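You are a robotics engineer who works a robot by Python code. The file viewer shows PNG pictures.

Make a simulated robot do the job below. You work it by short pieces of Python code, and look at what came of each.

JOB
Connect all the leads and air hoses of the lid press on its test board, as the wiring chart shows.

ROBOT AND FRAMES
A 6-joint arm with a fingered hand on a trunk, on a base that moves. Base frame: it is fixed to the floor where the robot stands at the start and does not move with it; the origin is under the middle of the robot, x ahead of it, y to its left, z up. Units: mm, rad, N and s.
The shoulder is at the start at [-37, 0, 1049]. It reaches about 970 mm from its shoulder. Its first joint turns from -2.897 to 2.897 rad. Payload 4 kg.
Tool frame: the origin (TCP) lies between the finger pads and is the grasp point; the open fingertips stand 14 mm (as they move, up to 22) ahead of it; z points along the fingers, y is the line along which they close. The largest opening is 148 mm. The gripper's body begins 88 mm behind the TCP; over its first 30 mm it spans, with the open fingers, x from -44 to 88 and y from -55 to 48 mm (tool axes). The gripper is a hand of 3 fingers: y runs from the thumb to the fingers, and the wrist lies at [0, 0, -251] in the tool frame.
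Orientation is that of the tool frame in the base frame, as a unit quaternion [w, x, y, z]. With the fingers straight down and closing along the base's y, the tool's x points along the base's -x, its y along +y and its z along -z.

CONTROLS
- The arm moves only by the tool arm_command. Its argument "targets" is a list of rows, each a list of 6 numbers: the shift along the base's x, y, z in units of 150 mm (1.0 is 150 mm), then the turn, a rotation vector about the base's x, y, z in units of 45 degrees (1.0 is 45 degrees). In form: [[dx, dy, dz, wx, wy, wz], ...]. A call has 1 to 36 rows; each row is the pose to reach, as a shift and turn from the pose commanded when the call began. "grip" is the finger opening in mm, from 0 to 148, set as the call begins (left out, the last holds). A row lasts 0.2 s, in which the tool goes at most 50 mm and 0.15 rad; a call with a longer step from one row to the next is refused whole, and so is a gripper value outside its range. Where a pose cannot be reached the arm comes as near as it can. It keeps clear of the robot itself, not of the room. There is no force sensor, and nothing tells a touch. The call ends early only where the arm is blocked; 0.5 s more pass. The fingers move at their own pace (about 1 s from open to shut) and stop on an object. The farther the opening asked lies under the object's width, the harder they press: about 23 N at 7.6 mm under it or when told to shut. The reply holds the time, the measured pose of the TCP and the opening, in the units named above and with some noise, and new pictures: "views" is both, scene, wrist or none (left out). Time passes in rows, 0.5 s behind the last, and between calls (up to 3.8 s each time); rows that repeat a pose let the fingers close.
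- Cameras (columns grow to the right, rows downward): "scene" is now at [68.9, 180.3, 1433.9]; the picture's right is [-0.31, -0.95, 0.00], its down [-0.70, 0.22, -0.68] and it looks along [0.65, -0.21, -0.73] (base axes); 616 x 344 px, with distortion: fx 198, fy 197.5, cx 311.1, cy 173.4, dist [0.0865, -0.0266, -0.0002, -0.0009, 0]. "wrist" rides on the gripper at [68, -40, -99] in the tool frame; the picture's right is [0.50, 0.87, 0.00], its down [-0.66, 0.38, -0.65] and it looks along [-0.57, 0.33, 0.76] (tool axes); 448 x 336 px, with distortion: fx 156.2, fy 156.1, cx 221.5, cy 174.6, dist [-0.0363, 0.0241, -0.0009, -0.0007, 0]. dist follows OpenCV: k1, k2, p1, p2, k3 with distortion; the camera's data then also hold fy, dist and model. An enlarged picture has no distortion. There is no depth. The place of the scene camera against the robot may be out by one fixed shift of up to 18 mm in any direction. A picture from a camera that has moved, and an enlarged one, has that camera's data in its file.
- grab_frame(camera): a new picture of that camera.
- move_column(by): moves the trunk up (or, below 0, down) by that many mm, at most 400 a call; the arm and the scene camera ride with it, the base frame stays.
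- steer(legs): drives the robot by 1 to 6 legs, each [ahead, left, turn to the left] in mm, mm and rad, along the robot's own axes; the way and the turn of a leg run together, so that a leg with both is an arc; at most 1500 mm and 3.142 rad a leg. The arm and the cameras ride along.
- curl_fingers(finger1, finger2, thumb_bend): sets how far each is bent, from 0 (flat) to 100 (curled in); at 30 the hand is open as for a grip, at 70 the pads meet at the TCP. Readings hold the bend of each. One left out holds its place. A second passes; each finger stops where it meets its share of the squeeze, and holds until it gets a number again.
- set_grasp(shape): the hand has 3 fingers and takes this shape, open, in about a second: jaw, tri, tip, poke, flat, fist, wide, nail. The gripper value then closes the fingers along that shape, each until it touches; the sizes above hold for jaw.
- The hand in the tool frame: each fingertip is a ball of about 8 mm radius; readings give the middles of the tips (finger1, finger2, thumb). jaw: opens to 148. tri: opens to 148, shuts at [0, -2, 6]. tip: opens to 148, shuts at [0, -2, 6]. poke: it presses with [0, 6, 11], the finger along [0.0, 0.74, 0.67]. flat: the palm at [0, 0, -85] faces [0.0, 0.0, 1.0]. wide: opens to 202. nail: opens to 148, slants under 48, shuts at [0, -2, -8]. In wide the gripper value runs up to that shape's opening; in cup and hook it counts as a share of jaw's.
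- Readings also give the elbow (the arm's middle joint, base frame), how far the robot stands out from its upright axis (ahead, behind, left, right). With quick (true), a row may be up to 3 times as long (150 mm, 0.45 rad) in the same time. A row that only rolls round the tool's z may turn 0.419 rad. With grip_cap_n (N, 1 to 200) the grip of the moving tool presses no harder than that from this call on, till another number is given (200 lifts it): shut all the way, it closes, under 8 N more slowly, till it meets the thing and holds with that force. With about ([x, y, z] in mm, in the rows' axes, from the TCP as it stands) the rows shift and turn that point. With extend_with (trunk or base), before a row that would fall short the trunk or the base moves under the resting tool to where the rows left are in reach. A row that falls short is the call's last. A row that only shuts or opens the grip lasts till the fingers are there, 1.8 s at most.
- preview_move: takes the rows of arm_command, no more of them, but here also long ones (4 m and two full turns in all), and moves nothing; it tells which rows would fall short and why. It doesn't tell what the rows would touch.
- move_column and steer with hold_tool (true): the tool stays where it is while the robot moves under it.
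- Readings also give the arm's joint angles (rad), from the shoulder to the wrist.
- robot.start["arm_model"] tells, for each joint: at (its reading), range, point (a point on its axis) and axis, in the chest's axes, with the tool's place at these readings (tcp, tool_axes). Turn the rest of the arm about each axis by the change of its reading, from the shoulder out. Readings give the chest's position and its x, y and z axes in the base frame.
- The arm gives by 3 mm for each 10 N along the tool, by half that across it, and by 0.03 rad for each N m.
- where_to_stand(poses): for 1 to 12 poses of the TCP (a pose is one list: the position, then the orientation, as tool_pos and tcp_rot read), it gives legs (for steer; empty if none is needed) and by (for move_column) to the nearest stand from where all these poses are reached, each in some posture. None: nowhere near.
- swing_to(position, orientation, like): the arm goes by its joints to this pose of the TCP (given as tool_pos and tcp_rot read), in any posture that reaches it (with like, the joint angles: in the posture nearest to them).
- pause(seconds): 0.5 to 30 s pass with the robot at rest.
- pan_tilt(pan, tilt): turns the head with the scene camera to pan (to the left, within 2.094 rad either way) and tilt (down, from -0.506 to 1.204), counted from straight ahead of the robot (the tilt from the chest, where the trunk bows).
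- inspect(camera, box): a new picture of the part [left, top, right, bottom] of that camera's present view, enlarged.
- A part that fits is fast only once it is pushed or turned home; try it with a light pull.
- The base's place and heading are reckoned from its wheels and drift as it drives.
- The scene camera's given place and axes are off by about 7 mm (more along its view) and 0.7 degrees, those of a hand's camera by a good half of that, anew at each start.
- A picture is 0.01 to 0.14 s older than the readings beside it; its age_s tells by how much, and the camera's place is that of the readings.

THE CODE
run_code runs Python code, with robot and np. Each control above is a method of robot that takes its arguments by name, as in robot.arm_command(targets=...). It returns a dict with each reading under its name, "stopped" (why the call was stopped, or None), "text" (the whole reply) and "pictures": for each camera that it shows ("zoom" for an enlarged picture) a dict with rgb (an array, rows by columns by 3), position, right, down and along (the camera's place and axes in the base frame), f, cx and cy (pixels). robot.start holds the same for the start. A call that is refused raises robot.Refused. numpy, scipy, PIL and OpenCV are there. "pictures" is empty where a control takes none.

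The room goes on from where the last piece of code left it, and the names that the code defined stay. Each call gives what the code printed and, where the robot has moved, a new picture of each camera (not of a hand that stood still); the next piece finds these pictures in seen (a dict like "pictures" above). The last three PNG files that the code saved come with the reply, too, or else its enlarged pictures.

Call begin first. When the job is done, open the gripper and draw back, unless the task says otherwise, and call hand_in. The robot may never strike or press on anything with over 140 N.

Request:
begin()

```text
The code runs in /workdir/runs/start0.
clock: 0.0
tool_pos: [335.2, 83.9, 1182.6]
tcp_rot: [0.0, 0.0, 1.0, 0.0]
grip_width: 147.9
shape: jaw
bend: [30.0, 30.0, 30.0]
fingertips: [[70.4, 41.0, 6.4], [-71.0, 40.7, 6.1], [-0.3, -81.7, 6.0]]
joint angles: [-0.274, -0.185, 0.0, 1.665, -0.049, 1.489, -1.297]
elbow: [-0.0, -6.3, 1426.7]
trunk travel left (down, up): [-200.0, 117.0]
robot x, y, heading: [-0.1, -4.8, 0.0]
stands out: [418.0, 309.0, 354.0, 260.0]
chest position: [-67.2, 0.2, 1053.1]
chest axes: [[0.9839, 0.0, -0.1789], [0.0, 1.0, 0.0], [0.1789, 0.0, 0.9839]]
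head pan, tilt: [-0.311, 0.82]
at 0 s; pictures: scene, wrist
```

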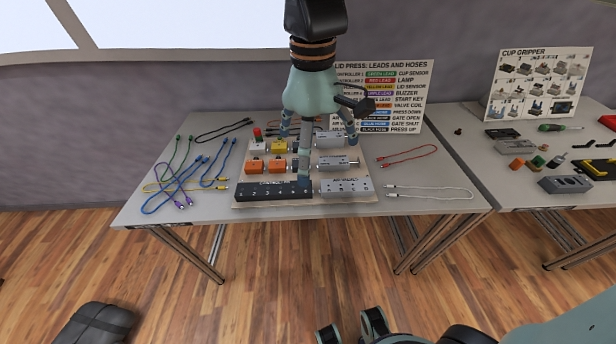

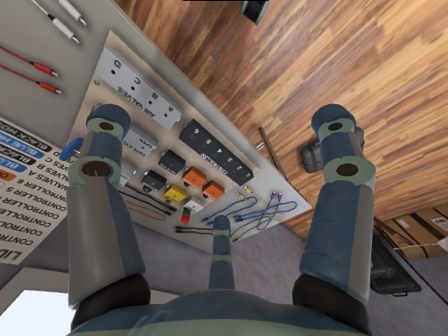

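```python
import json
print({k:v for k,v in robot.start.items() if k not in ('pictures',)})
for c,p in robot.start['pictures'].items():
    print(c,{k:v for k,v in p.items() if k!='rgb'})
r=robot.inspect(camera='scene',box=[320,50,450,140])
print(r['text'])
r=robot.inspect(camera='scene',box=[220,110,390,215])
r=robot.inspect(camera='scene',box=[120,110,270,220])
```

```text
{'stopped': None, 'text': 'clock: 0.0\ntool_pos: [335.2, 83.9, 1182.6]\ntcp_rot: [0.0, 0.0, 1.0, 0.0]\ngrip_width: 147.9\nshape: jaw\nbend: [30.0, 30.0, 30.0]\nfingertips: [[70.4, 41.0, 6.4], [-71.0, 40.7, 6.1], [-0.3, -81.7, 6.0]]\njoint angles: [-0.274, -0.185, 0.0, 1.665, -0.049, 1.489, -1.297]\nelbow: [-0.0, -6.3, 1426.7]\ntrunk travel left (down, up): [-200.0, 117.0]\nrobot x, y, heading: [-0.1, -4.8, 0.0]\nstands out: [418.0, 309.0, 354.0, 260.0]\nchest position: [-67.2, 0.2, 1053.1]\nchest axes: [[0.9839, 0.0, -0.1789], [0.0, 1.0, 0.0], [0.1789, 0.0, 0.9839]]\nhead pan, tilt: [-0.311, 0.82]', 'clock': 0.0, 'tool_pos': [335.2, 83.9, 1182.6], 'tcp_rot': [0.0, 0.0, 1.0, 0.0], 'grip_width': 147.9, 'shape': 'jaw', 'bend': [30.0, 30.0, 30.0], 'fingertips': [[70.4, 41.0, 6.4], [-71.0, 40.7, 6.1], [-0.3, -81.7, 6.0]], 'joint angles': [-0.274, -0.185, 0.0, 1.665, -0.049, 1.489, -1.297], 'elbow': [-0.0, -6.3, 1426.7], 'trunk travel left (down, up)': [-200.0, 117.0], 'robot x, y, heading': [-0.1, -4.8, 0.0], 'stands out': [418.0, 309.0, 354.0, 260.0], 'chest position': [-67.2, 0.2, 1053.1], 'chest axes': [[0.9839, 0.0, -0.1789], [0.0, 1.0, 0.0], [0.1789, 0.0, 0.9839]], 'head pan, tilt': [-0.311, 0.82], 'arm_model': {'at': [-0.27454, -0.18448, 0.0, 1.6647, -0.04869, 1.48807, -1.29643], 'range': [[-2.86234, 2.86234], [-1.46608, 2.05949], [0.0, 0.0], [0.03491, 2.56563], [-2.86234, 2.86234], [-2.00713, 2.00713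], [-3.00197, 3.00197]], 'point': [[30.0, 0.0, -167.5], [30.0, 0.0, 0.0], [10.2, -5.6, 110.4], [-0.1, -8.5, 375.0], [102.6, 20.4, 422.9], [327.8, 83.9, 444.2], [340.4, 83.9, 375.3]], 'axis': [[0.0, 0.0, -1.0], [-0.2711, 0.9625, 0.0], [0.0, 0.0, 0.0], [-0.2711, 0.9625, 0.0], [0.9586, 0.27, 0.0905], [-0.2665, 0.9626, -0.0485], [0.179, 0.0, -0.9839]], 'slides': [False, False, False, False, False, False, False], 'tcp': [372.7, 83.9, 197.5], 'tool_axes': [[-0.9839, 0.0, -0.179], [0.0, 1.0, 0.0], [0.179, 0.0, -0.9839]]}}
scene {'position': array([  68.9,  180.3, 1433.9]), 'right': array([-0.3051, -0.9523,  0.    ]), 'down': array([-0.697 ,  0.2233, -0.6814]), 'along': array([ 0.649 , -0.2079, -0.7319]), 'f': 198.0, 'cx': 311.1, 'cy': 173.4, 'fy': 197.5, 'dist': array([ 0.0865, -0.0266, -0.0002, -0.0009,  0.    ]), 'model': 'radial', 'age_s': 0.022}
wrist {'position': array([ 267.5,   44.1, 1279.5]), 'right': array([-0.5002,  0.8659, -0.0016]), 'down': array([0.6544, 0.3792, 0.6542]), 'along': array([ 0.567 ,  0.3262, -0.7564]), 'f': 156.2, 'cx': 221.5, 'cy': 174.6, 'fy': 156.1, 'dist': array([-0.0363,  0.0241, -0.0009, -0.0007,  0.    ]), 'model': 'radial', 'age_s': 0.042}
3.94 times; it has an f, cx and cy of its own
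at 0 s; pictures: 002_zoom.png, 003_zoom.png, 004_zoom.png
```

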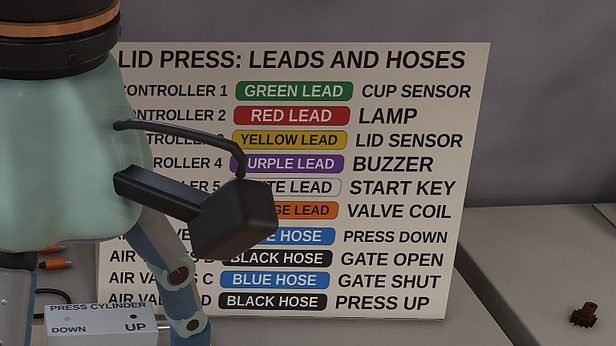

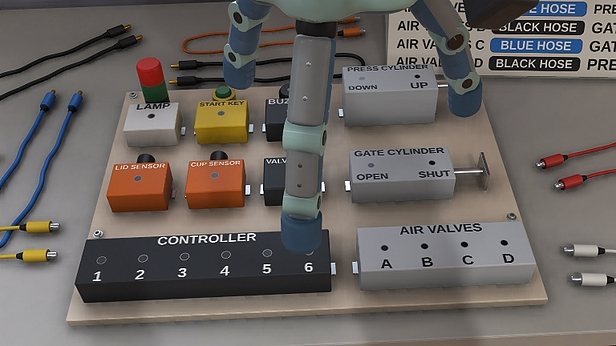

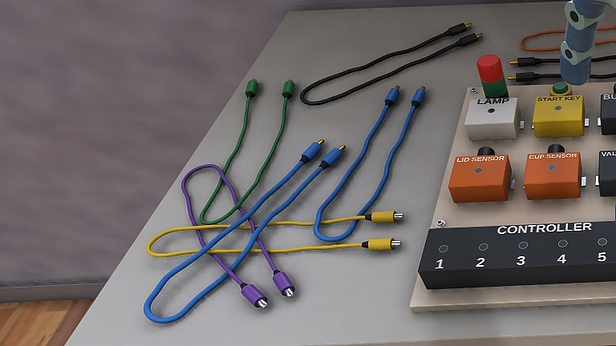

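```python
import numpy as np, cv2
from scipy.spatial.transform import Rotation as Rot
from PIL import Image, ImageDraw
np.set_printoptions(precision=2,suppress=True,linewidth=150)
S={'last':robot.start}
def q2R(q): return Rot.from_quat([q[1],q[2],q[3],q[0]]).as_matrix()
def R2q(R):
    q=Rot.from_matrix(R).as_quat(); return [q[3],q[0],q[1],q[2]]
S['p']=np.array(robot.start['tool_pos']); S['R']=q2R(robot.start['tcp_rot'])
def upd(r):
    S['last']=r; return r
def meas():
    r=S['last']; return np.array(r['tool_pos']),q2R(r['tcp_rot'])
def rows_to(p,R,p0,R0,step=40,rstep=0.13):
    d=np.array(p)-p0; rv=Rot.from_matrix(R@R0.T).as_rotvec()
    n=max(1,int(np.ceil(max(np.linalg.norm(d)/step,np.linalg.norm(rv)/rstep))))
    return [list(d*(i/n)/150)+list(rv*(i/n)/(np.pi/4)) for i in range(1,n+1)]
def move(p=None,R=None,step=40,rstep=0.13,grip=None,hold=0,views='none',verbose=True,**kw):
    p=S['p'].copy() if p is None else np.array(p,float); R=S['R'].copy() if R is None else R
    while True:
        p0,R0=S['p'],S['R']
        rows=rows_to(p,R,p0,R0,step,rstep)
        last=len(rows)+hold<=36
        if last: rows=rows+[rows[-1]]*hold
        else: rows=rows[:min(36,len(rows)-1)]
        a=dict(targets=rows,views=views if last else 'none',**kw)
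        if grip is not None: a['grip']=grip
        r=upd(robot.arm_command(**a))
        e=np.array(rows[-1])
        S['p']=p0+e[:3]*150; S['R']=Rot.from_rotvec(e[3:]*np.pi/4).as_matrix()@R0
        pm,Rm=meas()
        err=pm-S['p']; rerr=Rot.from_matrix(Rm@S['R'].T).as_rotvec()
        if r['stopped'] or np.linalg.norm(err)>8 or np.linalg.norm(rerr)>0.06:
            print('!! stopped',r['stopped'],'err',err,rerr); print(r['text']); S['p'],S['R']=pm,Rm
            return r
        if last: break
    if verbose: print('at',pm,'err',err,'rerr',np.round(rerr,3),'grip',r['grip_width'],'t',r['clock'])
    return r
r=robot.preview_move(targets=[[ -0.3,2.0,0.3,0,0,0]])
print(r['text'])
```

```text
every row is in reach
fingertips at the last pose, as now bent (base frame): [[219.0, 425.0, 1221.0], [361.0, 425.0, 1221.0], [290.0, 302.0, 1221.0]]
at 0 s; pictures: scene, wrist
```

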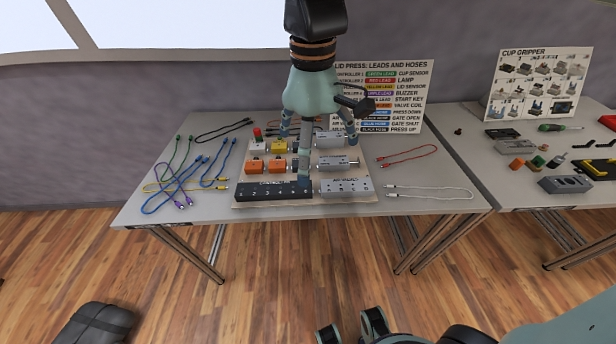

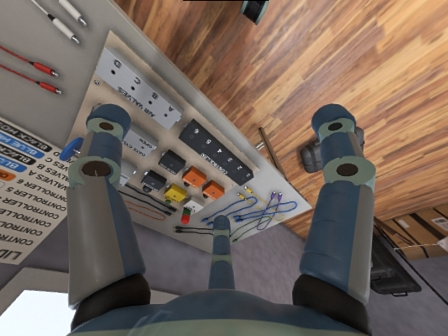

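```python
r=move([230,-330,1182],views='both')
print(r['text'])
z1=robot.inspect(camera='scene',box=[320,50,450,140])
z2=robot.inspect(camera='scene',box=[220,110,390,215])
z3=robot.inspect(camera='scene',box=[240,100,340,156])
```

```text
at [ 228.5 -330.9 1176.3] err [-1.5 -0.9 -5.7] rerr [ 0. -0.  0.] grip 147.9 t 2.7
clock: 2.7
tool_pos: [228.5, -330.9, 1176.3]
tcp_rot: [0.002, 0.0, 1.0, 0.001]
grip_width: 147.9
shape: jaw
bend: [30.0, 30.0, 30.0]
fingertips: [[70.4, 41.0, 6.4], [-71.0, 40.7, 6.1], [-0.3, -81.7, 6.0]]
joint angles: [1.042, 0.002, 0.0, 1.546, 0.159, 1.504, -2.616]
elbow: [49.0, -33.5, 1414.7]
joints allow a turn about the tool's z of: [5.585, -0.349]
trunk travel left (down, up): [-200.0, 117.0]
robot x, y, heading: [-0.1, -4.8, 0.0]
stands out: [311.0, 309.0, 354.0, 421.0]
chest position: [-67.1, 0.1, 1053.1]
chest axes: [[0.9839, 0.0, -0.1789], [0.0, 1.0, 0.0], [0.1789, 0.0, 0.9839]]
head pan, tilt: [-0.311, 0.82]
at 3 s; pictures: scene, wrist, 008_zoom.png, 009_zoom.png, 010_zoom.png
```

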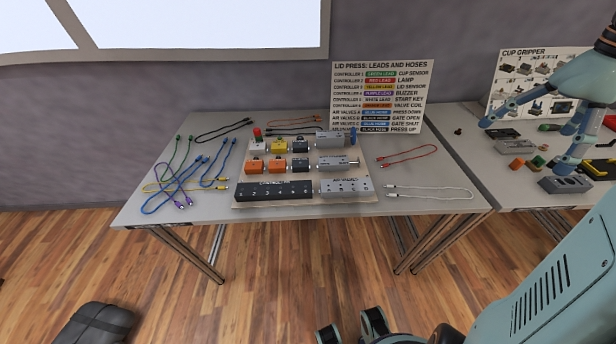

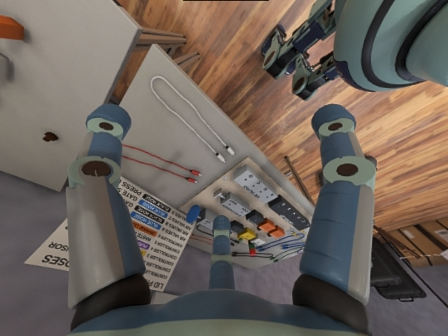

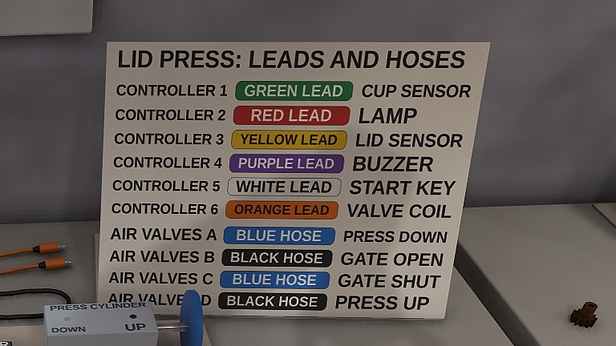

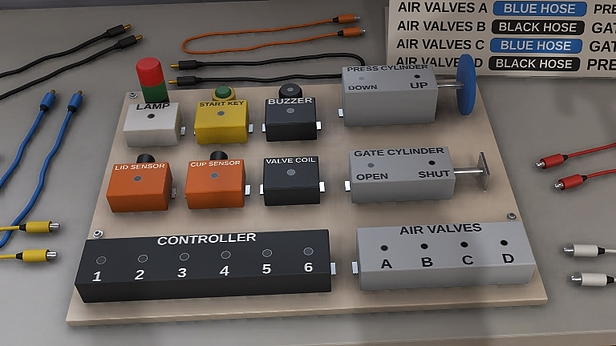

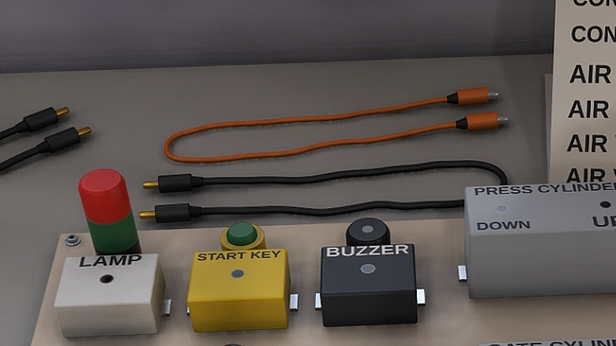

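```python
import datetime
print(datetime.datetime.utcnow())
for sh in ['jaw','tri','tip','nail']:
    r=upd(robot.set_grasp(shape=sh))
    print(sh,r['grip_width'],r['fingertips'])
    for g in [80,48,30,20,14,8,0]:
        r=move(grip=g,hold=4,verbose=False)
        print('  ',g,r['grip_width'],r['fingertips'],r['bend'])
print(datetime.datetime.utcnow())
```

```text
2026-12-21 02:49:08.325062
jaw 147.9 [[70.4, 41.0, 6.4], [-71.0, 40.7, 6.1], [-0.3, -81.7, 6.0]]
   80 79.2 [[40.9, 24.3, 5.9], [-40.2, 23.7, 5.8], [-0.2, -47.5, 6.1]] [49.0, 49.0, 48.0]
   48 48.1 [[28.3, 15.7, 6.2], [-28.5, 16.1, 6.1], [-0.1, -32.4, 6.4]] [57.0, 57.0, 57.0]
   30 30.2 [[20.7, 11.1, 6.2], [-20.3, 10.9, 6.3], [-0.5, -23.0, 5.8]] [62.0, 62.0, 62.0]
   20 20.4 [[15.0, 9.1, 5.1], [-14.8, 8.9, 6.2], [0.0, -18.2, 6.8]] [65.0, 65.0, 65.0]
   14 14.5 [[13.3, 8.0, 6.4], [-13.1, 8.1, 5.5], [0.2, -15.0, 5.8]] [66.0, 66.0, 66.0]
   8 7.9 [[9.2, 5.6, 4.6], [-9.1, 5.4, 4.7], [-0.3, -10.5, 5.6]] [69.0, 69.0, 68.0]
   0 0.0 [[4.2, 4.0, 4.4], [-5.3, 4.2, 5.9], [0.6, -5.1, 4.8]] [71.0, 71.0, 70.0]
tri 138.6 [[63.9, 36.0, 8.2], [-62.7, 37.3, 9.2], [-0.6, -74.4, 8.3]]
   80 79.5 [[41.8, 24.7, 6.5], [-41.8, 24.1, 6.3], [0.5, -47.6, 6.2]] [48.0, 48.0, 49.0]
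   48 47.7 [[26.7, 15.5, 6.8], [-27.0, 16.0, 6.0], [-0.5, -32.3, 6.0]] [57.0, 57.0, 57.0]
   30 31.2 [[20.1, 11.9, 6.6], [-19.7, 10.6, 5.8], [-0.4, -23.4, 5.7]] [62.0, 62.0, 61.0]
   20 18.7 [[16.7, 9.8, 5.9], [-15.2, 8.9, 5.7], [-0.1, -17.1, 6.1]] [64.0, 65.0, 65.0]
   14 15.1 [[12.9, 6.5, 6.3], [-11.7, 7.1, 6.3], [0.1, -15.3, 6.0]] [67.0, 67.0, 66.0]
   8 7.3 [[9.8, 6.2, 6.2], [-9.5, 6.4, 5.6], [0.0, -12.2, 5.6]] [68.0, 68.0, 68.0]
   0 0.0 [[5.1, 3.1, 4.9], [-5.5, 3.3, 5.7], [0.1, -6.3, 4.8]] [71.0, 71.0, 70.0]
tip 138.3 [[65.3, 37.7, 8.2], [-64.2, 37.2, 8.8], [-0.1, -78.2, 7.9]]
   80 79.6 [[40.6, 23.6, 6.2], [-41.8, 23.9, 5.7], [0.3, -47.2, 7.0]] [49.0, 48.0, 48.0]
   48 48.9 [[27.9, 15.6, 6.7], [-27.2, 15.7, 5.9], [0.2, -32.3, 6.5]] [57.0, 57.0, 57.0]
   30 28.0 [[19.9, 11.9, 6.2], [-20.0, 12.1, 6.0], [0.4, -22.5, 6.0]] [62.0, 62.0, 62.0]
   20 20.5 [[15.4, 9.0, 5.9], [-16.3, 9.4, 6.1], [0.1, -18.5, 5.8]] [65.0, 65.0, 65.0]
   14 13.9 [[13.6, 7.8, 6.2], [-13.3, 6.5, 5.5], [0.0, -15.2, 5.6]] [66.0, 66.0, 66.0]
   8 8.6 [[10.0, 5.3, 5.4], [-10.2, 6.7, 6.1], [-0.5, -11.4, 6.5]] [68.0, 68.0, 68.0]
   0 0.0 [[5.3, 3.0, 6.6], [-5.5, 3.4, 5.4], [-0.7, -5.9, 5.6]] [71.0, 71.0, 70.0]
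nail 138.4 [[62.9, 36.7, 8.9], [-65.4, 38.3, 8.1], [-0.2, -76.1, 7.6]]
   80 79.7 [[41.1, 24.0, 5.7], [-40.9, 23.8, 6.7], [-0.3, -48.3, 5.1]] [49.0, 48.0, 48.0]
   48 47.8 [[26.6, 16.0, -7.2], [-26.3, 15.9, -8.3], [0.4, -32.0, -7.9]] [61.0, 61.0, 49.0]
   30 29.3 [[20.0, 11.3, -8.9], [-20.0, 12.0, -8.1], [-0.2, -23.3, -8.1]] [67.0, 67.0, 55.0]
   20 20.0 [[16.3, 8.7, -8.5], [-15.1, 9.0, -8.4], [-0.1, -18.0, -8.0]] [70.0, 70.0, 58.0]
   14 13.8 [[12.5, 6.5, -9.6], [-13.6, 7.0, -8.3], [0.4, -14.9, -8.8]] [72.0, 72.0, 59.0]
   8 7.3 [[9.8, 6.7, -7.8], [-9.9, 5.5, -7.7], [0.1, -11.7, -8.7]] [73.0, 73.0, 61.0]
   0 0.0 [[5.2, 4.4, -8.7], [-5.4, 4.4, -7.6], [0.5, -4.9, -9.6]] [75.0, 75.0, 83.0]
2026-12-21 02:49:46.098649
at 56 s; pictures: scene, wrist
```

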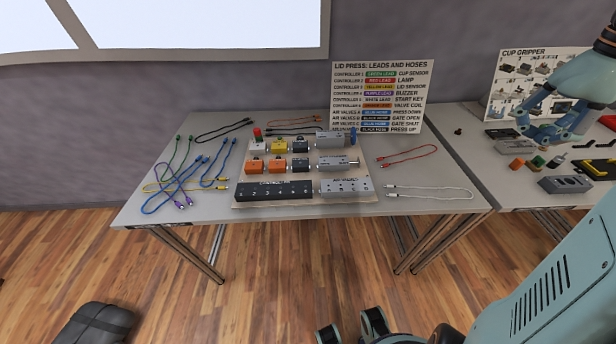

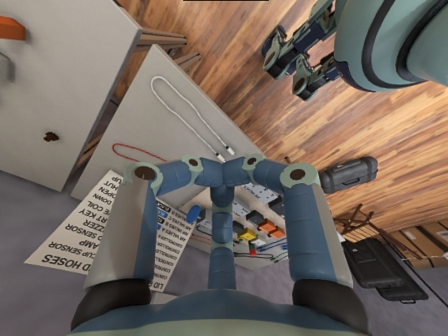

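```python
def camR(c): return np.array([c['right'],c['down'],c['along']]).T
def Kof(c): return np.array([[c['f'],0,c['cx']],[0,c.get('fy',c['f']),c['cy']],[0,0,1.]])
def Dof(c):
    d=c.get('dist'); return np.zeros(5) if d is None else np.array(d,float)
def ray(c,uv):
    n=cv2.undistortPointsIter(np.array([[uv]],float),Kof(c),Dof(c),None,None,(3,100,1e-9))[0,0]
    d=camR(c)@np.array([n[0],n[1],1.]); return np.array(c['position'],float),d/np.linalg.norm(d)
def proj(c,P):
    P=np.atleast_2d(np.array(P,float)); X=(P-c['position'])@camR(c)
    uv,_=cv2.projectPoints(X,np.zeros(3),np.zeros(3),Kof(c),Dof(c)); return uv[:,0,:].squeeze()
def tri(obs):
    A=np.zeros((3,3));b=np.zeros(3);rs=[ray(c,uv) for c,uv in obs]
    for o,d in rs:
        M=np.eye(3)-np.outer(d,d);A+=M;b+=M@o
    P=np.linalg.solve(A,b); return P,[round(float(np.linalg.norm(np.cross(P-o,d))),2) for o,d in rs]
def onz(c,uv,z):
    o,d=ray(c,uv); return o+d*(z-o[2])/d[2]
sc=robot.start['pictures']['scene']; w0=robot.start['pictures']['wrist']; w1=seen['wrist']
print(tri([(sc,(378,201)),(w0,(109,30)),(w1,(248,157))]))
print(tri([(sc,(492,211)),(w1,(156,43))]))
print(z2['pictures']['zoom'].keys(), {k:v for k,v in z2['pictures']['zoom'].items() if k!='rgb'},z2['pictures']['zoom']['rgb'].shape)
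P,_=tri([(sc,(378,201)),(w0,(109,30)),(w1,(248,157))])
for n,uv in dict(tFL=(110,227),tFR=(492,210),tBL=(190,113),bFL=(231,208),bBL=(250,140),bBR=(357,132),chartL=(329,136),chartR=(420,134),green=(185,137),purple=(185,203),orange=(318,118),white=(390,190),red=(382,162)).items():
    print(n,onz(sc,uv,P[2]-8))
```

```text
(array([ 367.58, -154.94,  868.67]), [8.45, 4.07, 5.21])
(array([ 234.88, -480.75,  866.4 ]), [4.34, 4.34])
dict_keys(['position', 'right', 'down', 'along', 'f', 'cx', 'cy', 'age_s', 'rgb']) {'position': array([  69. ,  180.2, 1433.9]), 'right': array([-0.31, -0.95,  0.  ]), 'down': array([-0.7 ,  0.22, -0.68]), 'along': array([ 0.65, -0.21, -0.73]), 'f': 656.4, 'cx': 327.0, 'cy': 208.7, 'age_s': 0.021} (346, 616, 3)
tFL [551.09 661.09 860.67]
tFR [ 243.93 -490.73  860.67]
tBL [1187.98  492.69  860.67]
bFL [507.7  321.78 860.67]
bBL [865.54 222.41 860.67]
bBR [ 771.87 -279.59  860.67]
chartL [ 784.33 -138.78  860.67]
chartR [ 662.73 -549.43  860.67]
green [971.99 499.1  860.67]
purple [576.58 464.64 860.67]
orange [ 949.41 -140.29  860.67]
white [ 411.32 -229.92  860.67]
red [ 549.18 -281.57  860.67]
at 56 s; pictures: none, as the robot has not moved
```

```python
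R0=np.diag([-1.,1,-1])
def Rz(a): return Rot.from_rotvec([0,0,a]).as_matrix()
CAMP=np.array([68,-40,-99.]); CAMA=np.array([-0.567,0.326,0.756])
def lookpose(P,dist,R): return np.array(P,float)-R@(CAMP+CAMA*dist)
upd(robot.set_grasp(shape='jaw'))
R=Rz(np.radians(-45))@R0
move([330,-200,1100],R0,grip=148)
r=move(lookpose([411,-230,868],260,R),R,views='both',hold=2)
print(r['text'])
z=robot.inspect(camera='wrist',box=[166,133,278,217])
```

```text
at [ 327.  -196.6 1095.6] err [-3.   3.4 -4.4] rerr [-0.  0. -0.] grip 148.0 t 58.1
at [ 321.9 -204.6  965.1] err [-1.29  0.89 -0.46] rerr [ 0. -0.  0.] grip 148.0 t 60.0
clock: 60.0
tool_pos: [321.9, -204.6, 965.1]
tcp_rot: [0.0, 0.382, 0.924, 0.002]
grip_width: 148.0
shape: jaw
bend: [30.0, 30.0, 30.0]
fingertips: [[70.6, 40.7, 6.1], [-70.6, 40.6, 6.0], [0.7, -82.0, 5.8]]
joint angles: [0.565, 0.079, 0.0, 2.023, 0.126, 0.895, -1.424]
elbow: [84.9, -34.9, 1404.4]
joints allow a turn about the tool's z of: [4.363, -1.571]
trunk travel left (down, up): [-200.0, 117.0]
robot x, y, heading: [-0.1, -4.8, 0.0]
stands out: [413.0, 309.0, 354.0, 275.0]
chest position: [-67.2, 0.2, 1053.1]
chest axes: [[0.9839, 0.0, -0.1788], [0.0, 1.0, 0.0], [0.1788, 0.0, 0.9839]]
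head pan, tilt: [-0.311, 0.82]
at 60 s; pictures: scene, wrist, 048_zoom.png
```

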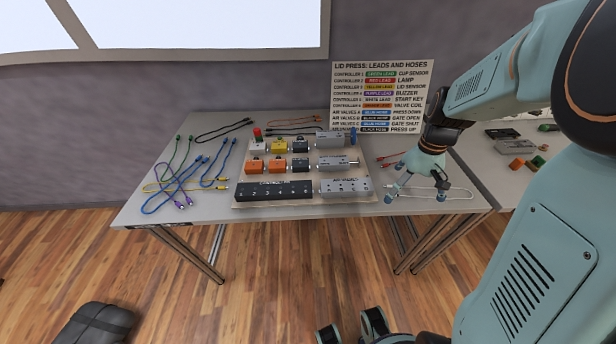

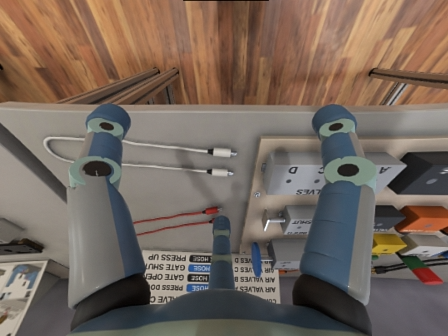

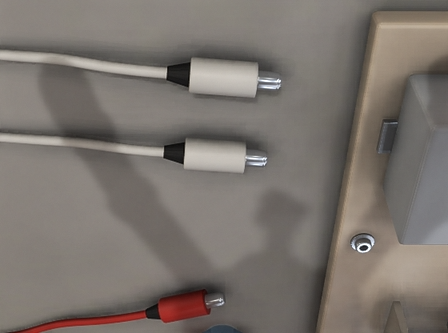

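```python
def save(img,name):
    Image.fromarray(np.ascontiguousarray(img).astype(np.uint8)).save(name)
CAMK={'wrist':robot.start['pictures']['wrist'],'scene':robot.start['pictures']['scene']}
def zoom(cam,box):
    W,H=(448,336) if cam=='wrist' else (616,344)
    b=[int(round(max(0,box[0]))),int(round(max(0,box[1]))),int(round(min(W,box[2]))),int(round(min(H,box[3])))]
    r=robot.inspect(camera=cam,box=b); c=r['pictures']['zoom']
    if 'tool_pos' in r: c['tp']=np.array(r['tool_pos']); c['tR']=q2R(r['tcp_rot'])
    return c
def hires(cam,box,k=4):
    W,H=(448,336) if cam=='wrist' else (616,344)
    tw,th=W/k,H/k
    nx=max(1,int(np.ceil((box[2]-box[0]-tw*0.08)/(tw*0.92)-1e-6))); ny=max(1,int(np.ceil((box[3]-box[1]-th*0.08)/(th*0.92)-1e-6)))
    xs=np.linspace(box[0],box[2]-tw,nx) if nx>1 else [(box[0]+box[2]-tw)/2]
    ys=np.linspace(box[1],box[3]-th,ny) if ny>1 else [(box[1]+box[3]-th)/2]
    ts=[zoom(cam,[x,y,x+tw,y+th]) for y in ys for x in xs]
    f=CAMK[cam]['f']*k
    ex=np.array([[(-t['cx'])/t['f'],(-t['cy'])/t['f'],(t['rgb'].shape[1]-1-t['cx'])/t['f'],(t['rgb'].shape[0]-1-t['cy'])/t['f']] for t in ts])
    x0,y0,x1,y1=ex[:,0].min(),ex[:,1].min(),ex[:,2].max(),ex[:,3].max()
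    w,h=int((x1-x0)*f)+1,int((y1-y0)*f)+1; cx,cy=-x0*f,-y0*f
    out=np.zeros((h,w,3),np.uint8)
    for t in ts:
        s=f/t['f']; M=np.array([[s,0,cx-s*t['cx']],[0,s,cy-s*t['cy']]])
        im=cv2.warpAffine(t['rgb'],M,(w,h),flags=cv2.INTER_CUBIC,borderMode=cv2.BORDER_REPLICATE); m=cv2.warpAffine(np.ones(t['rgb'].shape[:2],np.uint8),M,(w,h),flags=cv2.INTER_NEAREST)>0
        out[m]=im[m]
    c=dict(rgb=out,f=f,cx=cx,cy=cy,position=np.mean([t['position'] for t in ts],0))
    Rm=Rot.from_matrix(np.array([camR(t) for t in ts])).mean().as_matrix()
    c['right'],c['down'],c['along']=Rm.T
    c['n']=len(ts); c['sd']=np.std([t['position'] for t in ts],0)
    c['tp'],c['tR']=meas(); c['cp'],c['cR']=S['p'].copy(),S['R'].copy()
    return c
print(z.keys()); print(z['text'])
r=move(lookpose([405,-222,868],190,R),R,hold=2)
c=hires('wrist',[150,125,300,225],6); save(c['rgb'],'a.png'); print(c['n'],c['sd'],c['rgb'].shape,c['f'],c['position'])
```

```text
dict_keys(['stopped', 'text', '3.93 times; it has an f, cx and cy of its own', 'pictures'])
3.93 times; it has an f, cx and cy of its own
at [ 359.7 -210.3  912.4] err [-1.69 -0.88 -0.24] rerr [0. 0. 0.] grip 148.0 t 61.0
6 [0. 0. 0.] (607, 911, 3) 937.1999999999999 [ 284.4 -190.5 1013. ]
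at 61 s; pictures: scene, wrist, a.png
```

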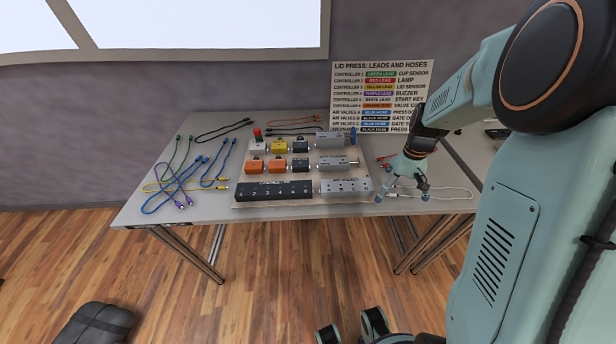

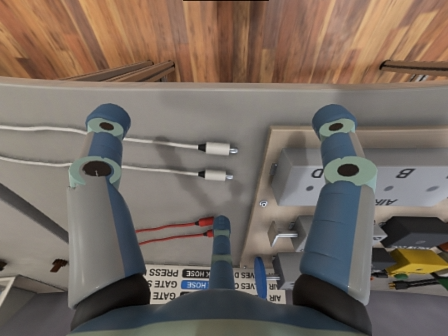

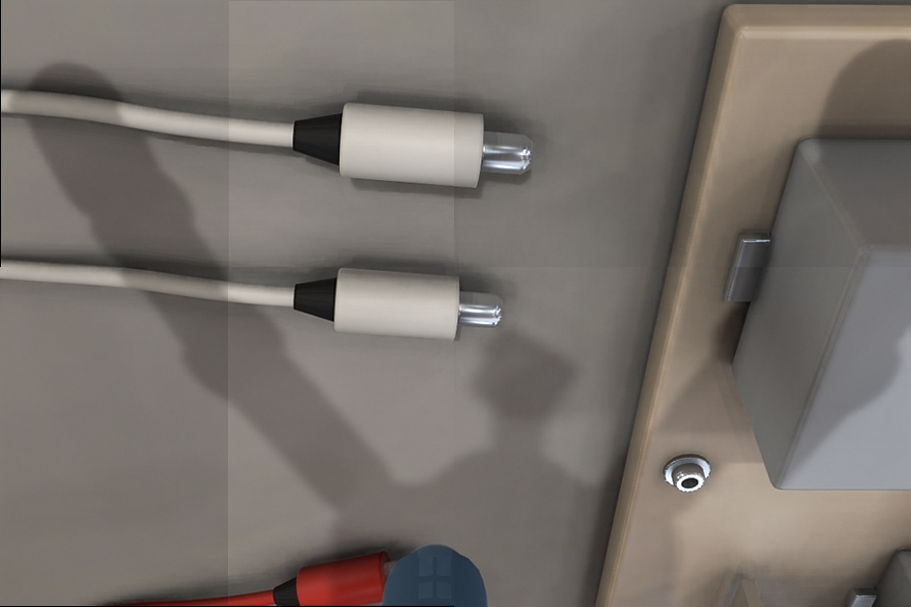

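```python
HD=-0.26
U=np.array([np.cos(HD),np.sin(HD),0]); V=np.array([-np.sin(HD),np.cos(HD),0]); Z=np.array([0,0,1.])
def axrot(ax,a): return Rot.from_rotvec(np.array(ax,float)/np.linalg.norm(ax)*a).as_matrix()
move([360,-210,1060])
Rv=axrot(V,np.radians(30))@R   # tilt so the camera looks more straight down
print(Rv@CAMA, Rv[:,2])
p=lookpose([560,10,905],290,Rv); print(p)
rows=rows_to(p,Rv,S['p'],S['R'])
print(robot.preview_move(targets=rows)['text'])
```

```text
at [ 358.5 -213.5 1057.7] err [-1.5 -3.5 -2.3] rerr [0. 0. 0.] grip 148.0 t 62.2
[ 0.18 -0.05 -0.98] [-0.48  0.13 -0.87]
[ 525.69   20.35 1064.52]
would fall short: row 8 (row 8: joint 5 at its end (1 is at the shoulder); short by 23.0 mm and 0.052 rad; the last pose is in reach with the trunk moved by 50.0 mm; with extend_with the robot looks for a place from which the rows are in reach)
fingertips at the last pose, as now bent (base frame): [[507.0, 99.0, 1079.0], [591.0, 3.0, 1017.0], [470.0, -38.0, 1079.0]]
at 62 s; pictures: scene, wrist
```

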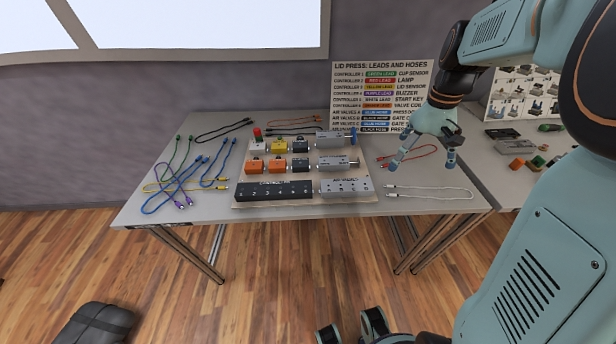

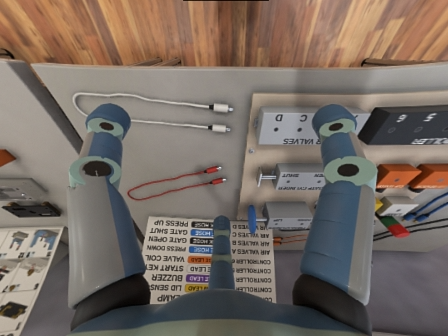

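```python
from scipy.optimize import least_squares
AM=robot.start['arm_model']; JI=[0,1,3,4,5,6]
AP=np.array(AM['point']);AA=np.array(AM['axis']);AT=np.array(AM['at']);RG=np.array(AM['range'])
def chest(r=None):
    r=r or S['last']; return np.array(r['chest position']),np.array(r['chest axes']).T
def fk(q,ch=None,full=False):
    cp,cR=ch or chest()
    Rr=np.eye(3);t=np.zeros(3);pts=[]
    for i in JI:
        pts.append(cp+cR@(Rr@AP[i]+t))
        Ri=Rot.from_rotvec(AA[i]/np.linalg.norm(AA[i])*(q[i]-AT[i])).as_matrix()
        t=t+Rr@(AP[i]-Ri@AP[i]);Rr=Rr@Ri
    p=cp+cR@(Rr@np.array(AM['tcp'])+t); Rt=cR@Rr@np.array(AM['tool_axes']).T
    return (p,Rt,pts) if full else (p,Rt)
def ik(p,R,q0=None,ch=None):
    q0=np.array(S['last']['joint angles'] if q0 is None else q0,float)
    def f(x):
        q=q0.copy();q[JI]=x;pp,RR=fk(q,ch)
        return np.r_[(pp-p)/200,Rot.from_matrix(RR@R.T).as_rotvec()]
    s=least_squares(f,q0[JI],method='lm');q=q0.copy();q[JI]=s.x
    mar=min(min(q[i]-RG[i,0],RG[i,1]-q[i]) for i in JI)
    return q,np.linalg.norm(s.fun),mar
print(fk(S['last']['joint angles']),meas())
Rv=axrot(V,np.radians(18))@R
p=lookpose([560,10,905],290,Rv); print(p,ik(p,Rv))
r=move(p,Rv,hold=2); print(r['joint angles'])
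c=hires('wrist',[90,60,360,270],4); save(c['rgb'],'a.png'); CAL=[c]
```

```text
(array([ 358.6 , -212.86, 1056.96]), array([[-0.71,  0.7 , -0.  ],
       [ 0.7 ,  0.71,  0.  ],
       [ 0.  ,  0.  , -1.  ]])) (array([ 358.5, -213.5, 1057.7]), array([[-0.71,  0.7 , -0.  ],
       [ 0.7 ,  0.71,  0.  ],
       [ 0.  ,  0.  , -1.  ]]))
[ 494.4    28.67 1053.59] (array([-0.02,  0.48,  0.  ,  1.1 ,  0.08,  1.68, -0.77]), np.float64(1.4667407841989523e-15), np.float64(0.32247136248341524))
at [ 493.5   29.9 1052.7] err [-0.9   1.23 -0.89] rerr [-0.   -0.    0.01] grip 148.0 t 64.1
[-0.019, 0.478, 0.0, 1.107, 0.08, 1.676, -0.773]
at 64 s; pictures: scene, wrist, a.png
```

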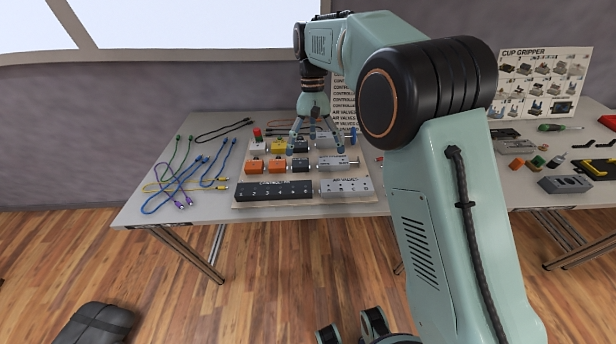

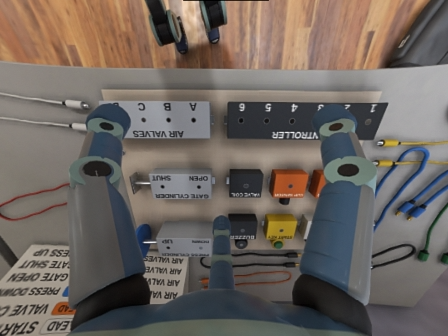

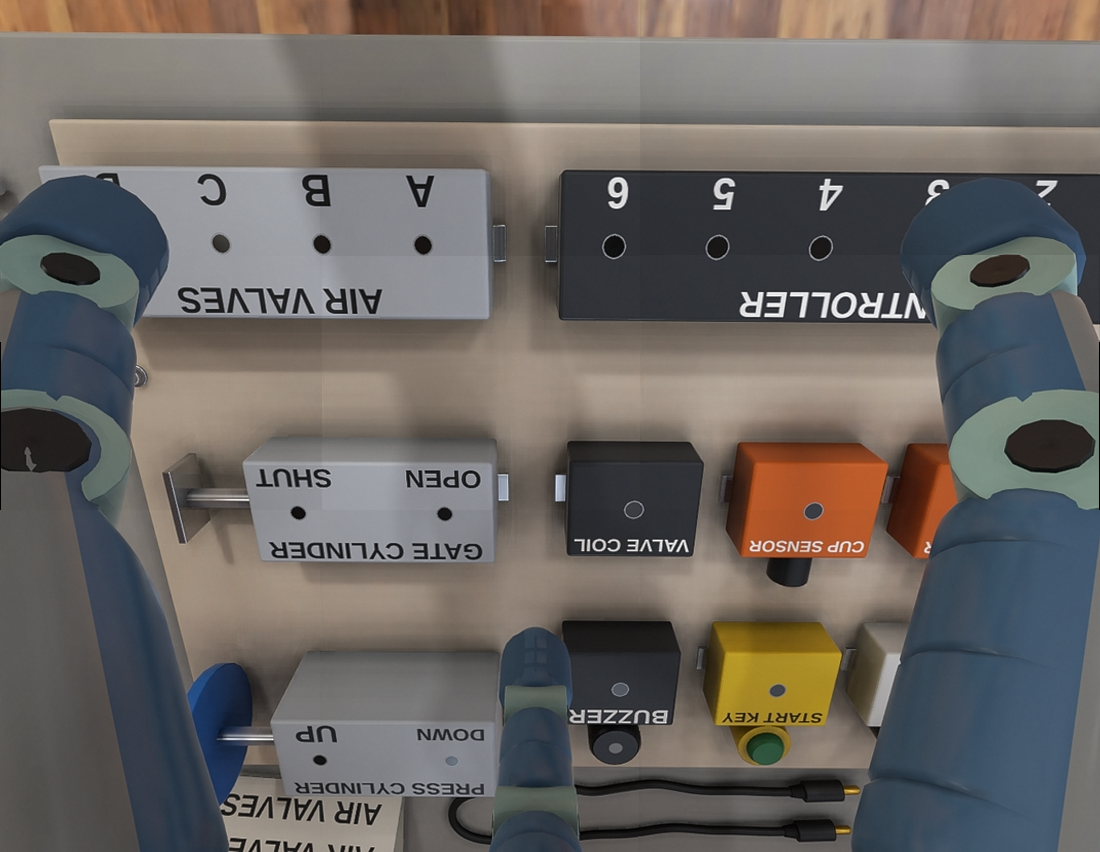

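```python
def tR(yaw,tiltV=0,tiltU=0): return axrot(U,np.radians(tiltU))@axrot(V,np.radians(tiltV))@Rz(np.radians(yaw))@R0
views=[([600,130,905],270,tR(-45,12)),([540,-110,905],270,tR(-45,12)),([560,-20,905],280,tR(45,0,15)),([600,100,905],280,tR(45,0,20)),([590,40,905],300,tR(135,-25)),([560,0,905],280,tR(-120,0,-15)),([600,130,905],280,tR(-120,0,-20))]
q=None
for P,d,Rv in views:
    p=lookpose(P,d,Rv); q,e,m=ik(p,Rv,q); print(p,q,round(e,3),round(m,2),Rv@CAMA)
```

```text
[ 529.06  150.04 1028.14] [-0.24  0.58  0.    0.98  0.06  1.59 -0.55] 0.0 0.42 [ 0.47 -0.13 -0.88]
[ 469.06  -89.96 1028.14] [ 0.2   0.37  0.    1.35  0.05  1.46 -1.  ] 0.0 0.55 [ 0.47 -0.13 -0.88]
[ 525.5  -145.19  986.86] [ 0.39  0.46  0.    1.34  0.35  1.23 -2.87] 0.0 0.13 [ 0.21  0.8  -0.56]
[563.79 -31.61 975.23] [ 0.21  0.49  0.    1.33  0.42  1.16 -2.73] 0.0 0.27 [ 0.23  0.84 -0.49]
[ 640.25   25.39 1070.41] [-0.1   0.39  0.    1.24 -0.21  0.93 -3.74] 0.0 -0.74 [-0.26  0.07 -0.96]
[567.58 129.1  987.7 ] [-0.32  0.68  0.    0.94 -0.28  1.5  -5.4 ] 0.0 -2.4 [-0.05 -0.82 -0.57]
[609.31 265.6  976.35] [-0.51  1.08  0.    0.21 -0.36  1.8  -5.33] 0.158 -2.33 [-0.06 -0.87 -0.49]
at 64 s; pictures: none, as the robot has not moved
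```

```python
views=[([600,130,905],280,tR(-45,12)),([540,-110,905],280,tR(-45,12)),([560,-20,905],280,tR(40,0,-20)),([600,100,905],280,tR(40,0,-20)),([580,60,905],300,tR(-45,10)),([600,130,905],280,tR(-130,0,20)),([560,-40,905],280,tR(-130,0,20)),([590,40,905],300,tR(-215,-20))]
q=None
for P,d,Rv in views:
    p=lookpose(P,d,Rv); q,e,m=ik(p,Rv,q); print(p,q,round(e,3),round(m,2),Rv@CAMA)
    assert e<1e-3 and m>0.05 and p[2]>1015
    r=move(p,Rv,hold=3)
    CAL.append(hires('wrist',[90,60,360,270],4))
save(CAL[3]['rgb'],'a.png');save(CAL[-1]['rgb'],'b.png')
```

```text
[ 524.4   151.31 1036.89] [-0.24  0.57  0.    0.98  0.06  1.6  -0.55] 0.0 0.41 [ 0.47 -0.13 -0.88]
!! stopped None err [ 3.    6.09 -4.99] [-0. -0. -0.]
clock: 65.5
tool_pos: [527.4, 157.4, 1031.9]
tcp_rot: [-0.102, 0.381, 0.919, -0.015]
grip_width: 148.0
shape: jaw
bend: [30.0, 30.0, 30.0]
fingertips: [[70.6, 40.7, 6.1], [-70.6, 40.6, 6.0], [0.7, -82.0, 5.8]]
joint angles: [-0.25, 0.574, 0.0, 0.983, 0.054, 1.592, -0.538]
elbow: [243.2, 57.4, 1297.3]
joints allow a turn about the tool's z of: [3.491, -2.443]
trunk travel left (down, up): [-200.0, 117.0]
robot x, y, heading: [-0.1, -4.8, 0.0]
stands out: [630.0, 309.0, 354.0, 260.0]
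chest position: [-67.1, 0.3, 1053.1]
chest axes: [[0.9839, 0.0, -0.1789], [0.0, 1.0, -0.0001], [0.1789, 0.0001, 0.9839]]
head pan, tilt: [-0.311, 0.82]
[ 464.4   -88.69 1036.89] [ 0.2   0.35  0.    1.36  0.05  1.47 -1.  ] 0.0 0.54 [ 0.47 -0.13 -0.88]
!! stopped None err [-3.6  -5.41  4.81] [ 0. -0. -0.]
clock: 67.6
tool_pos: [460.8, -94.1, 1041.7]
tcp_rot: [-0.103, 0.381, 0.919, -0.011]
grip_width: 148.0
shape: jaw
bend: [30.0, 30.0, 30.0]
fingertips: [[70.6, 40.7, 6.1], [-70.6, 40.6, 6.0], [0.7, -82.0, 5.8]]
joint angles: [0.215, 0.339, 0.0, 1.365, 0.052, 1.47, -1.009]
elbow: [177.7, -32.7, 1356.8]
joints allow a turn about the tool's z of: [4.014, -1.92]
trunk travel left (down, up): [-200.0, 117.0]
robot x, y, heading: [-0.1, -4.8, 0.0]
stands out: [564.0, 309.0, 354.0, 260.0]
chest position: [-67.2, 0.1, 1053.1]
chest axes: [[0.9839, 0.0, -0.1788], [0.0, 1.0, 0.0001], [0.1788, -0.0001, 0.9839]]
head pan, tilt: [-0.311, 0.82]
[ 534.95  -74.33 1046.37] [-0.02  0.45  0.    1.19 -0.34  1.43 -2.19] 0.0 0.57 [ 0.15  0.33 -0.93]
at [ 535.6  -75.4 1046.9] err [ 0.65 -1.07  0.53] rerr [-0.01 -0.   -0.  ] grip 148.0 t 70.7
[ 574.95   45.67 1046.37] [-0.22  0.64  0.    0.84 -0.35  1.64 -2.05] 0.0 0.36 [ 0.15  0.33 -0.93]
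at [ 572.7   47.  1044.6] err [-2.25  1.33 -1.77] rerr [-0.01  0.   -0.  ] grip 148.0 t 72.3
[ 490.1    85.16 1051.23] [-0.14  0.38  0.    1.26  0.04  1.49 -0.65] 0.0 0.52 [ 0.49 -0.13 -0.86]
at [ 490.3   85.  1049.5] err [ 0.2  -0.16 -1.73] rerr [-0.  0.  0.] grip 148.0 t 75.4
[ 607.54  189.19 1046.44] [-0.18  0.58  0.    0.96  0.29  1.29  0.81] 0.0 0.72 [-0.04 -0.36 -0.93]
at [ 609.4  188.  1045.8] err [ 1.86 -1.19 -0.64] rerr [ 0. -0.  0.] grip 148.0 t 78.5
[ 567.54   19.19 1046.44] [0.12 0.42 0.   1.23 0.38 1.28 0.47] 0.0 0.73 [-0.04 -0.36 -0.93]
at [ 569.2   15.  1046. ] err [ 1.66 -4.19 -0.44] rerr [ 0.   -0.    0.01] grip 148.0 t 80.2
[ 657.8    41.82 1064.68] [-0.11  0.51  0.    1.02 -0.16  1.11  2.34] 0.0 0.66 [-0.36 -0.02 -0.93]
at [ 657.7   42.9 1064.3] err [-0.1   1.08 -0.38] rerr [ 0.   -0.    0.01] grip 148.0 t 83.3
at 83 s; pictures: scene, wrist, a.png, b.png
```

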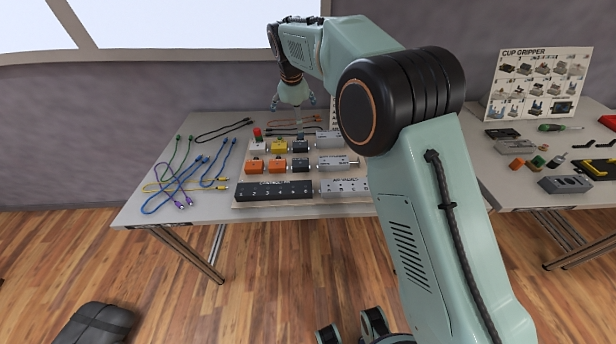

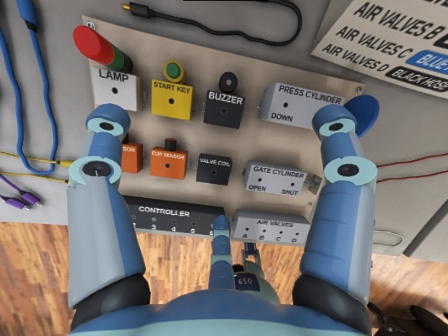

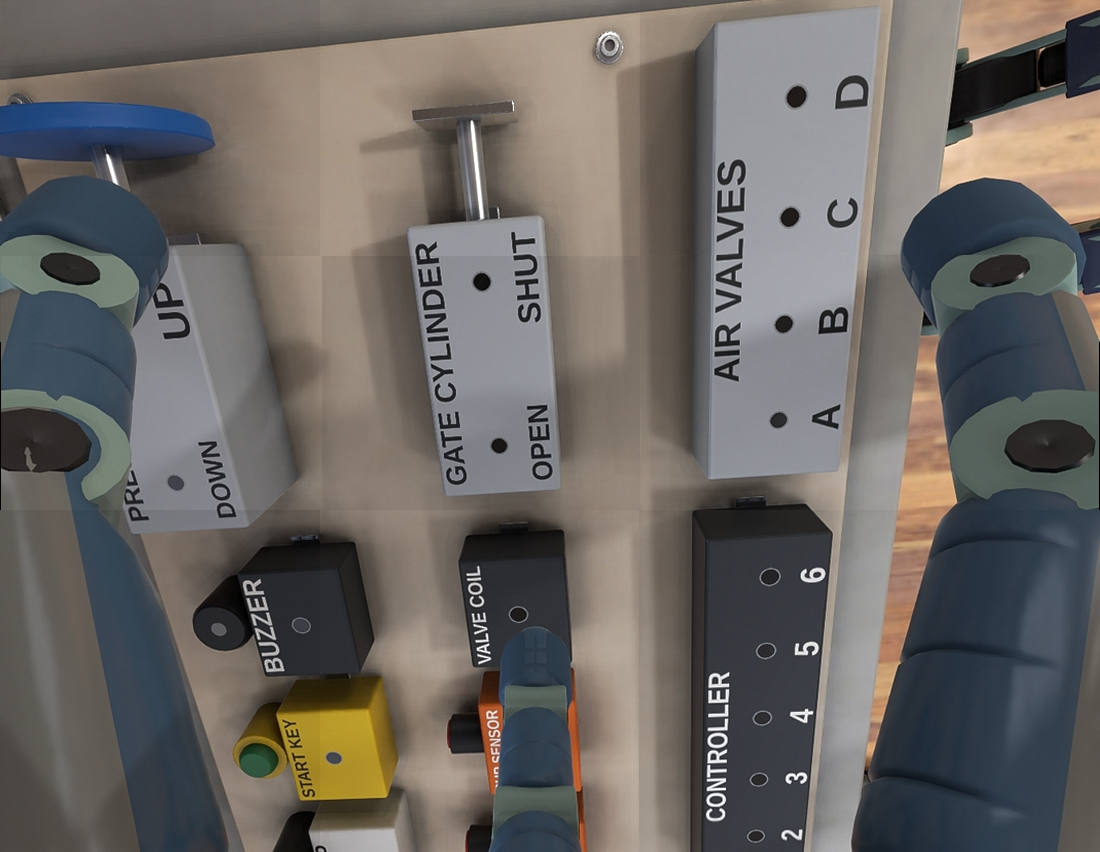

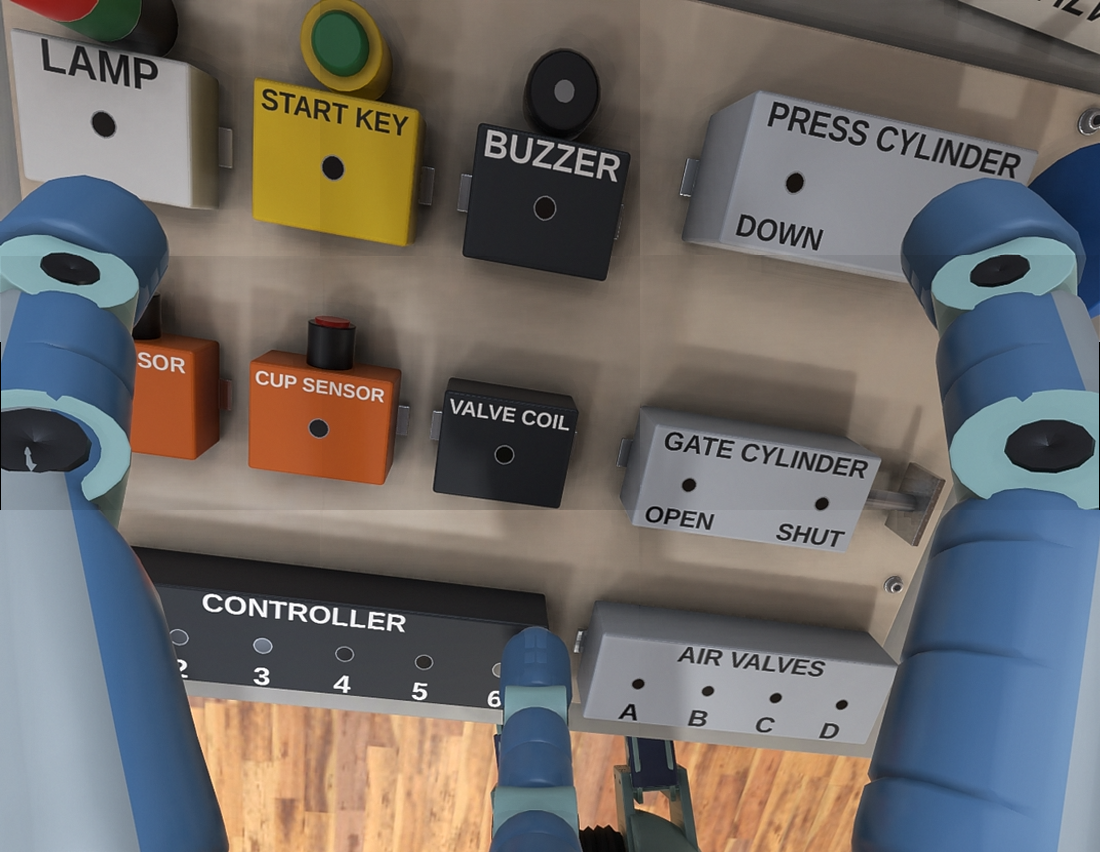

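```python
def rows_to(p,R,p0,R0,step=40,rstep=0.13,ease=True):
    d=np.array(p)-p0; rv=Rot.from_matrix(R@R0.T).as_rotvec()
    m=max(np.linalg.norm(d)/step,np.linalg.norm(rv)/rstep)
    if ease and m>0.3:
        n=max(2,int(np.ceil(m))+3)
        w=np.minimum(np.minimum(np.arange(1,n+1)/3.0,np.arange(n,0,-1)/4.0),1.0)
        s=np.cumsum(w)/w.sum()
        while np.max(np.diff(np.r_[0,s]))*m>1.0001:
            n+=1; w=np.minimum(np.minimum(np.arange(1,n+1)/3.0,np.arange(n,0,-1)/4.0),1.0); s=np.cumsum(w)/w.sum()
    else:
        n=max(1,int(np.ceil(m))); s=np.arange(1,n+1)/n
    return [list(d*k/150)+list(rv*k/(np.pi/4)) for k in s]
class Stop(Exception): pass
def move(p=None,R=None,step=35,rstep=0.12,grip=None,hold=0,views='none',verbose=True,ease=True,tol=10,**kw):
    p=S['p'].copy() if p is None else np.array(p,float); R=S['R'].copy() if R is None else R
    while True:
        p0,R0=S['p'],S['R']
        rows=rows_to(p,R,p0,R0,step,rstep,ease)
        last=len(rows)+hold<=36
        if last: rows=rows+[rows[-1]]*hold
        else: rows=rows[:min(36,max(1,len(rows)-5))]
        a=dict(targets=[[float(x) for x in w] for w in rows],views=views if last else 'none',**kw)
        if grip is not None: a['grip']=float(grip)
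        r=upd(robot.arm_command(**a))
        e=np.array(rows[-1])
        S['p']=p0+e[:3]*150; S['R']=Rot.from_rotvec(e[3:]*np.pi/4).as_matrix()@R0
        pm,Rm=meas()
        err=pm-S['p']; rerr=Rot.from_matrix(Rm@S['R'].T).as_rotvec()
        if r['stopped'] or 'short' in r['text']:
            print('!! stopped',r['stopped'],'err',err,rerr); print(r['text']); S['p'],S['R']=pm,Rm
            raise Stop()
        if last: break
    if np.linalg.norm(err)>tol or np.linalg.norm(rerr)>0.08:
        print('!! large error',err,rerr); raise Stop()
    if verbose: print('at',pm,'err',err,'rerr',np.round(rerr,3),'grip',r['grip_width'],'t',r['clock'])
    return r
def wait(t=0.5): return upd(robot.pause(seconds=t))
Rv=tR(-130,0,20)
move([560,60,1060],Rv)
for i in range(8):
    r=wait(); pm,Rm=meas(); pf,Rf=fk(r['joint angles'])
    print(r['clock'],pm-S['p'],np.round(Rot.from_matrix(Rm@S['R'].T).as_rotvec()*1000,1),pf-pm,r['chest position'],r['robot x, y, heading'])
```

```text
at [ 560.7   59.7 1059.8] err [ 0.7 -0.3 -0.2] rerr [0.01 0.   0.  ] grip 148.0 t 86.8
87.3 [ 0.8 -0.2 -0.3] [ 5.7  6.  -1.3] [-0.23 -0.06 -1.13] [-67.1, 0.2, 1053.1] [-0.1, -4.8, 0.0]
87.8 [ 0.8 -0.2 -0.3] [ 6.   6.3 -3.1] [-0.33 -0.06 -1.13] [-67.2, 0.2, 1053.1] [-0.1, -4.8, 0.0]
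88.3 [ 0.8 -0.2 -0.3] [ 6.   6.3 -3.1] [-0.33 -0.06 -1.13] [-67.2, 0.2, 1053.1] [-0.1, -4.8, 0.0]
88.8 [ 0.8 -0.2 -0.3] [ 6.   6.3 -3.1] [-0.33 -0.06 -1.13] [-67.2, 0.2, 1053.1] [-0.1, -4.8, 0.0]
89.4 [ 0.8 -0.2 -0.3] [ 6.   6.3 -3.1] [-0.33 -0.06 -1.13] [-67.2, 0.2, 1053.1] [-0.1, -4.8, 0.0]
89.9 [ 0.8 -0.2 -0.3] [ 6.   6.3 -3.1] [-0.33 -0.06 -1.13] [-67.2, 0.2, 1053.1] [-0.1, -4.8, 0.0]
90.4 [ 0.8 -0.2 -0.3] [ 6.   6.3 -3.1] [-0.33 -0.06 -1.13] [-67.2, 0.2, 1053.1] [-0.1, -4.8, 0.0]
90.9 [ 0.8 -0.2 -0.3] [ 6.   6.3 -3.1] [-0.33 -0.06 -1.13] [-67.2, 0.2, 1053.1] [-0.1, -4.8, 0.0]
at 91 s; pictures: scene, wrist
```

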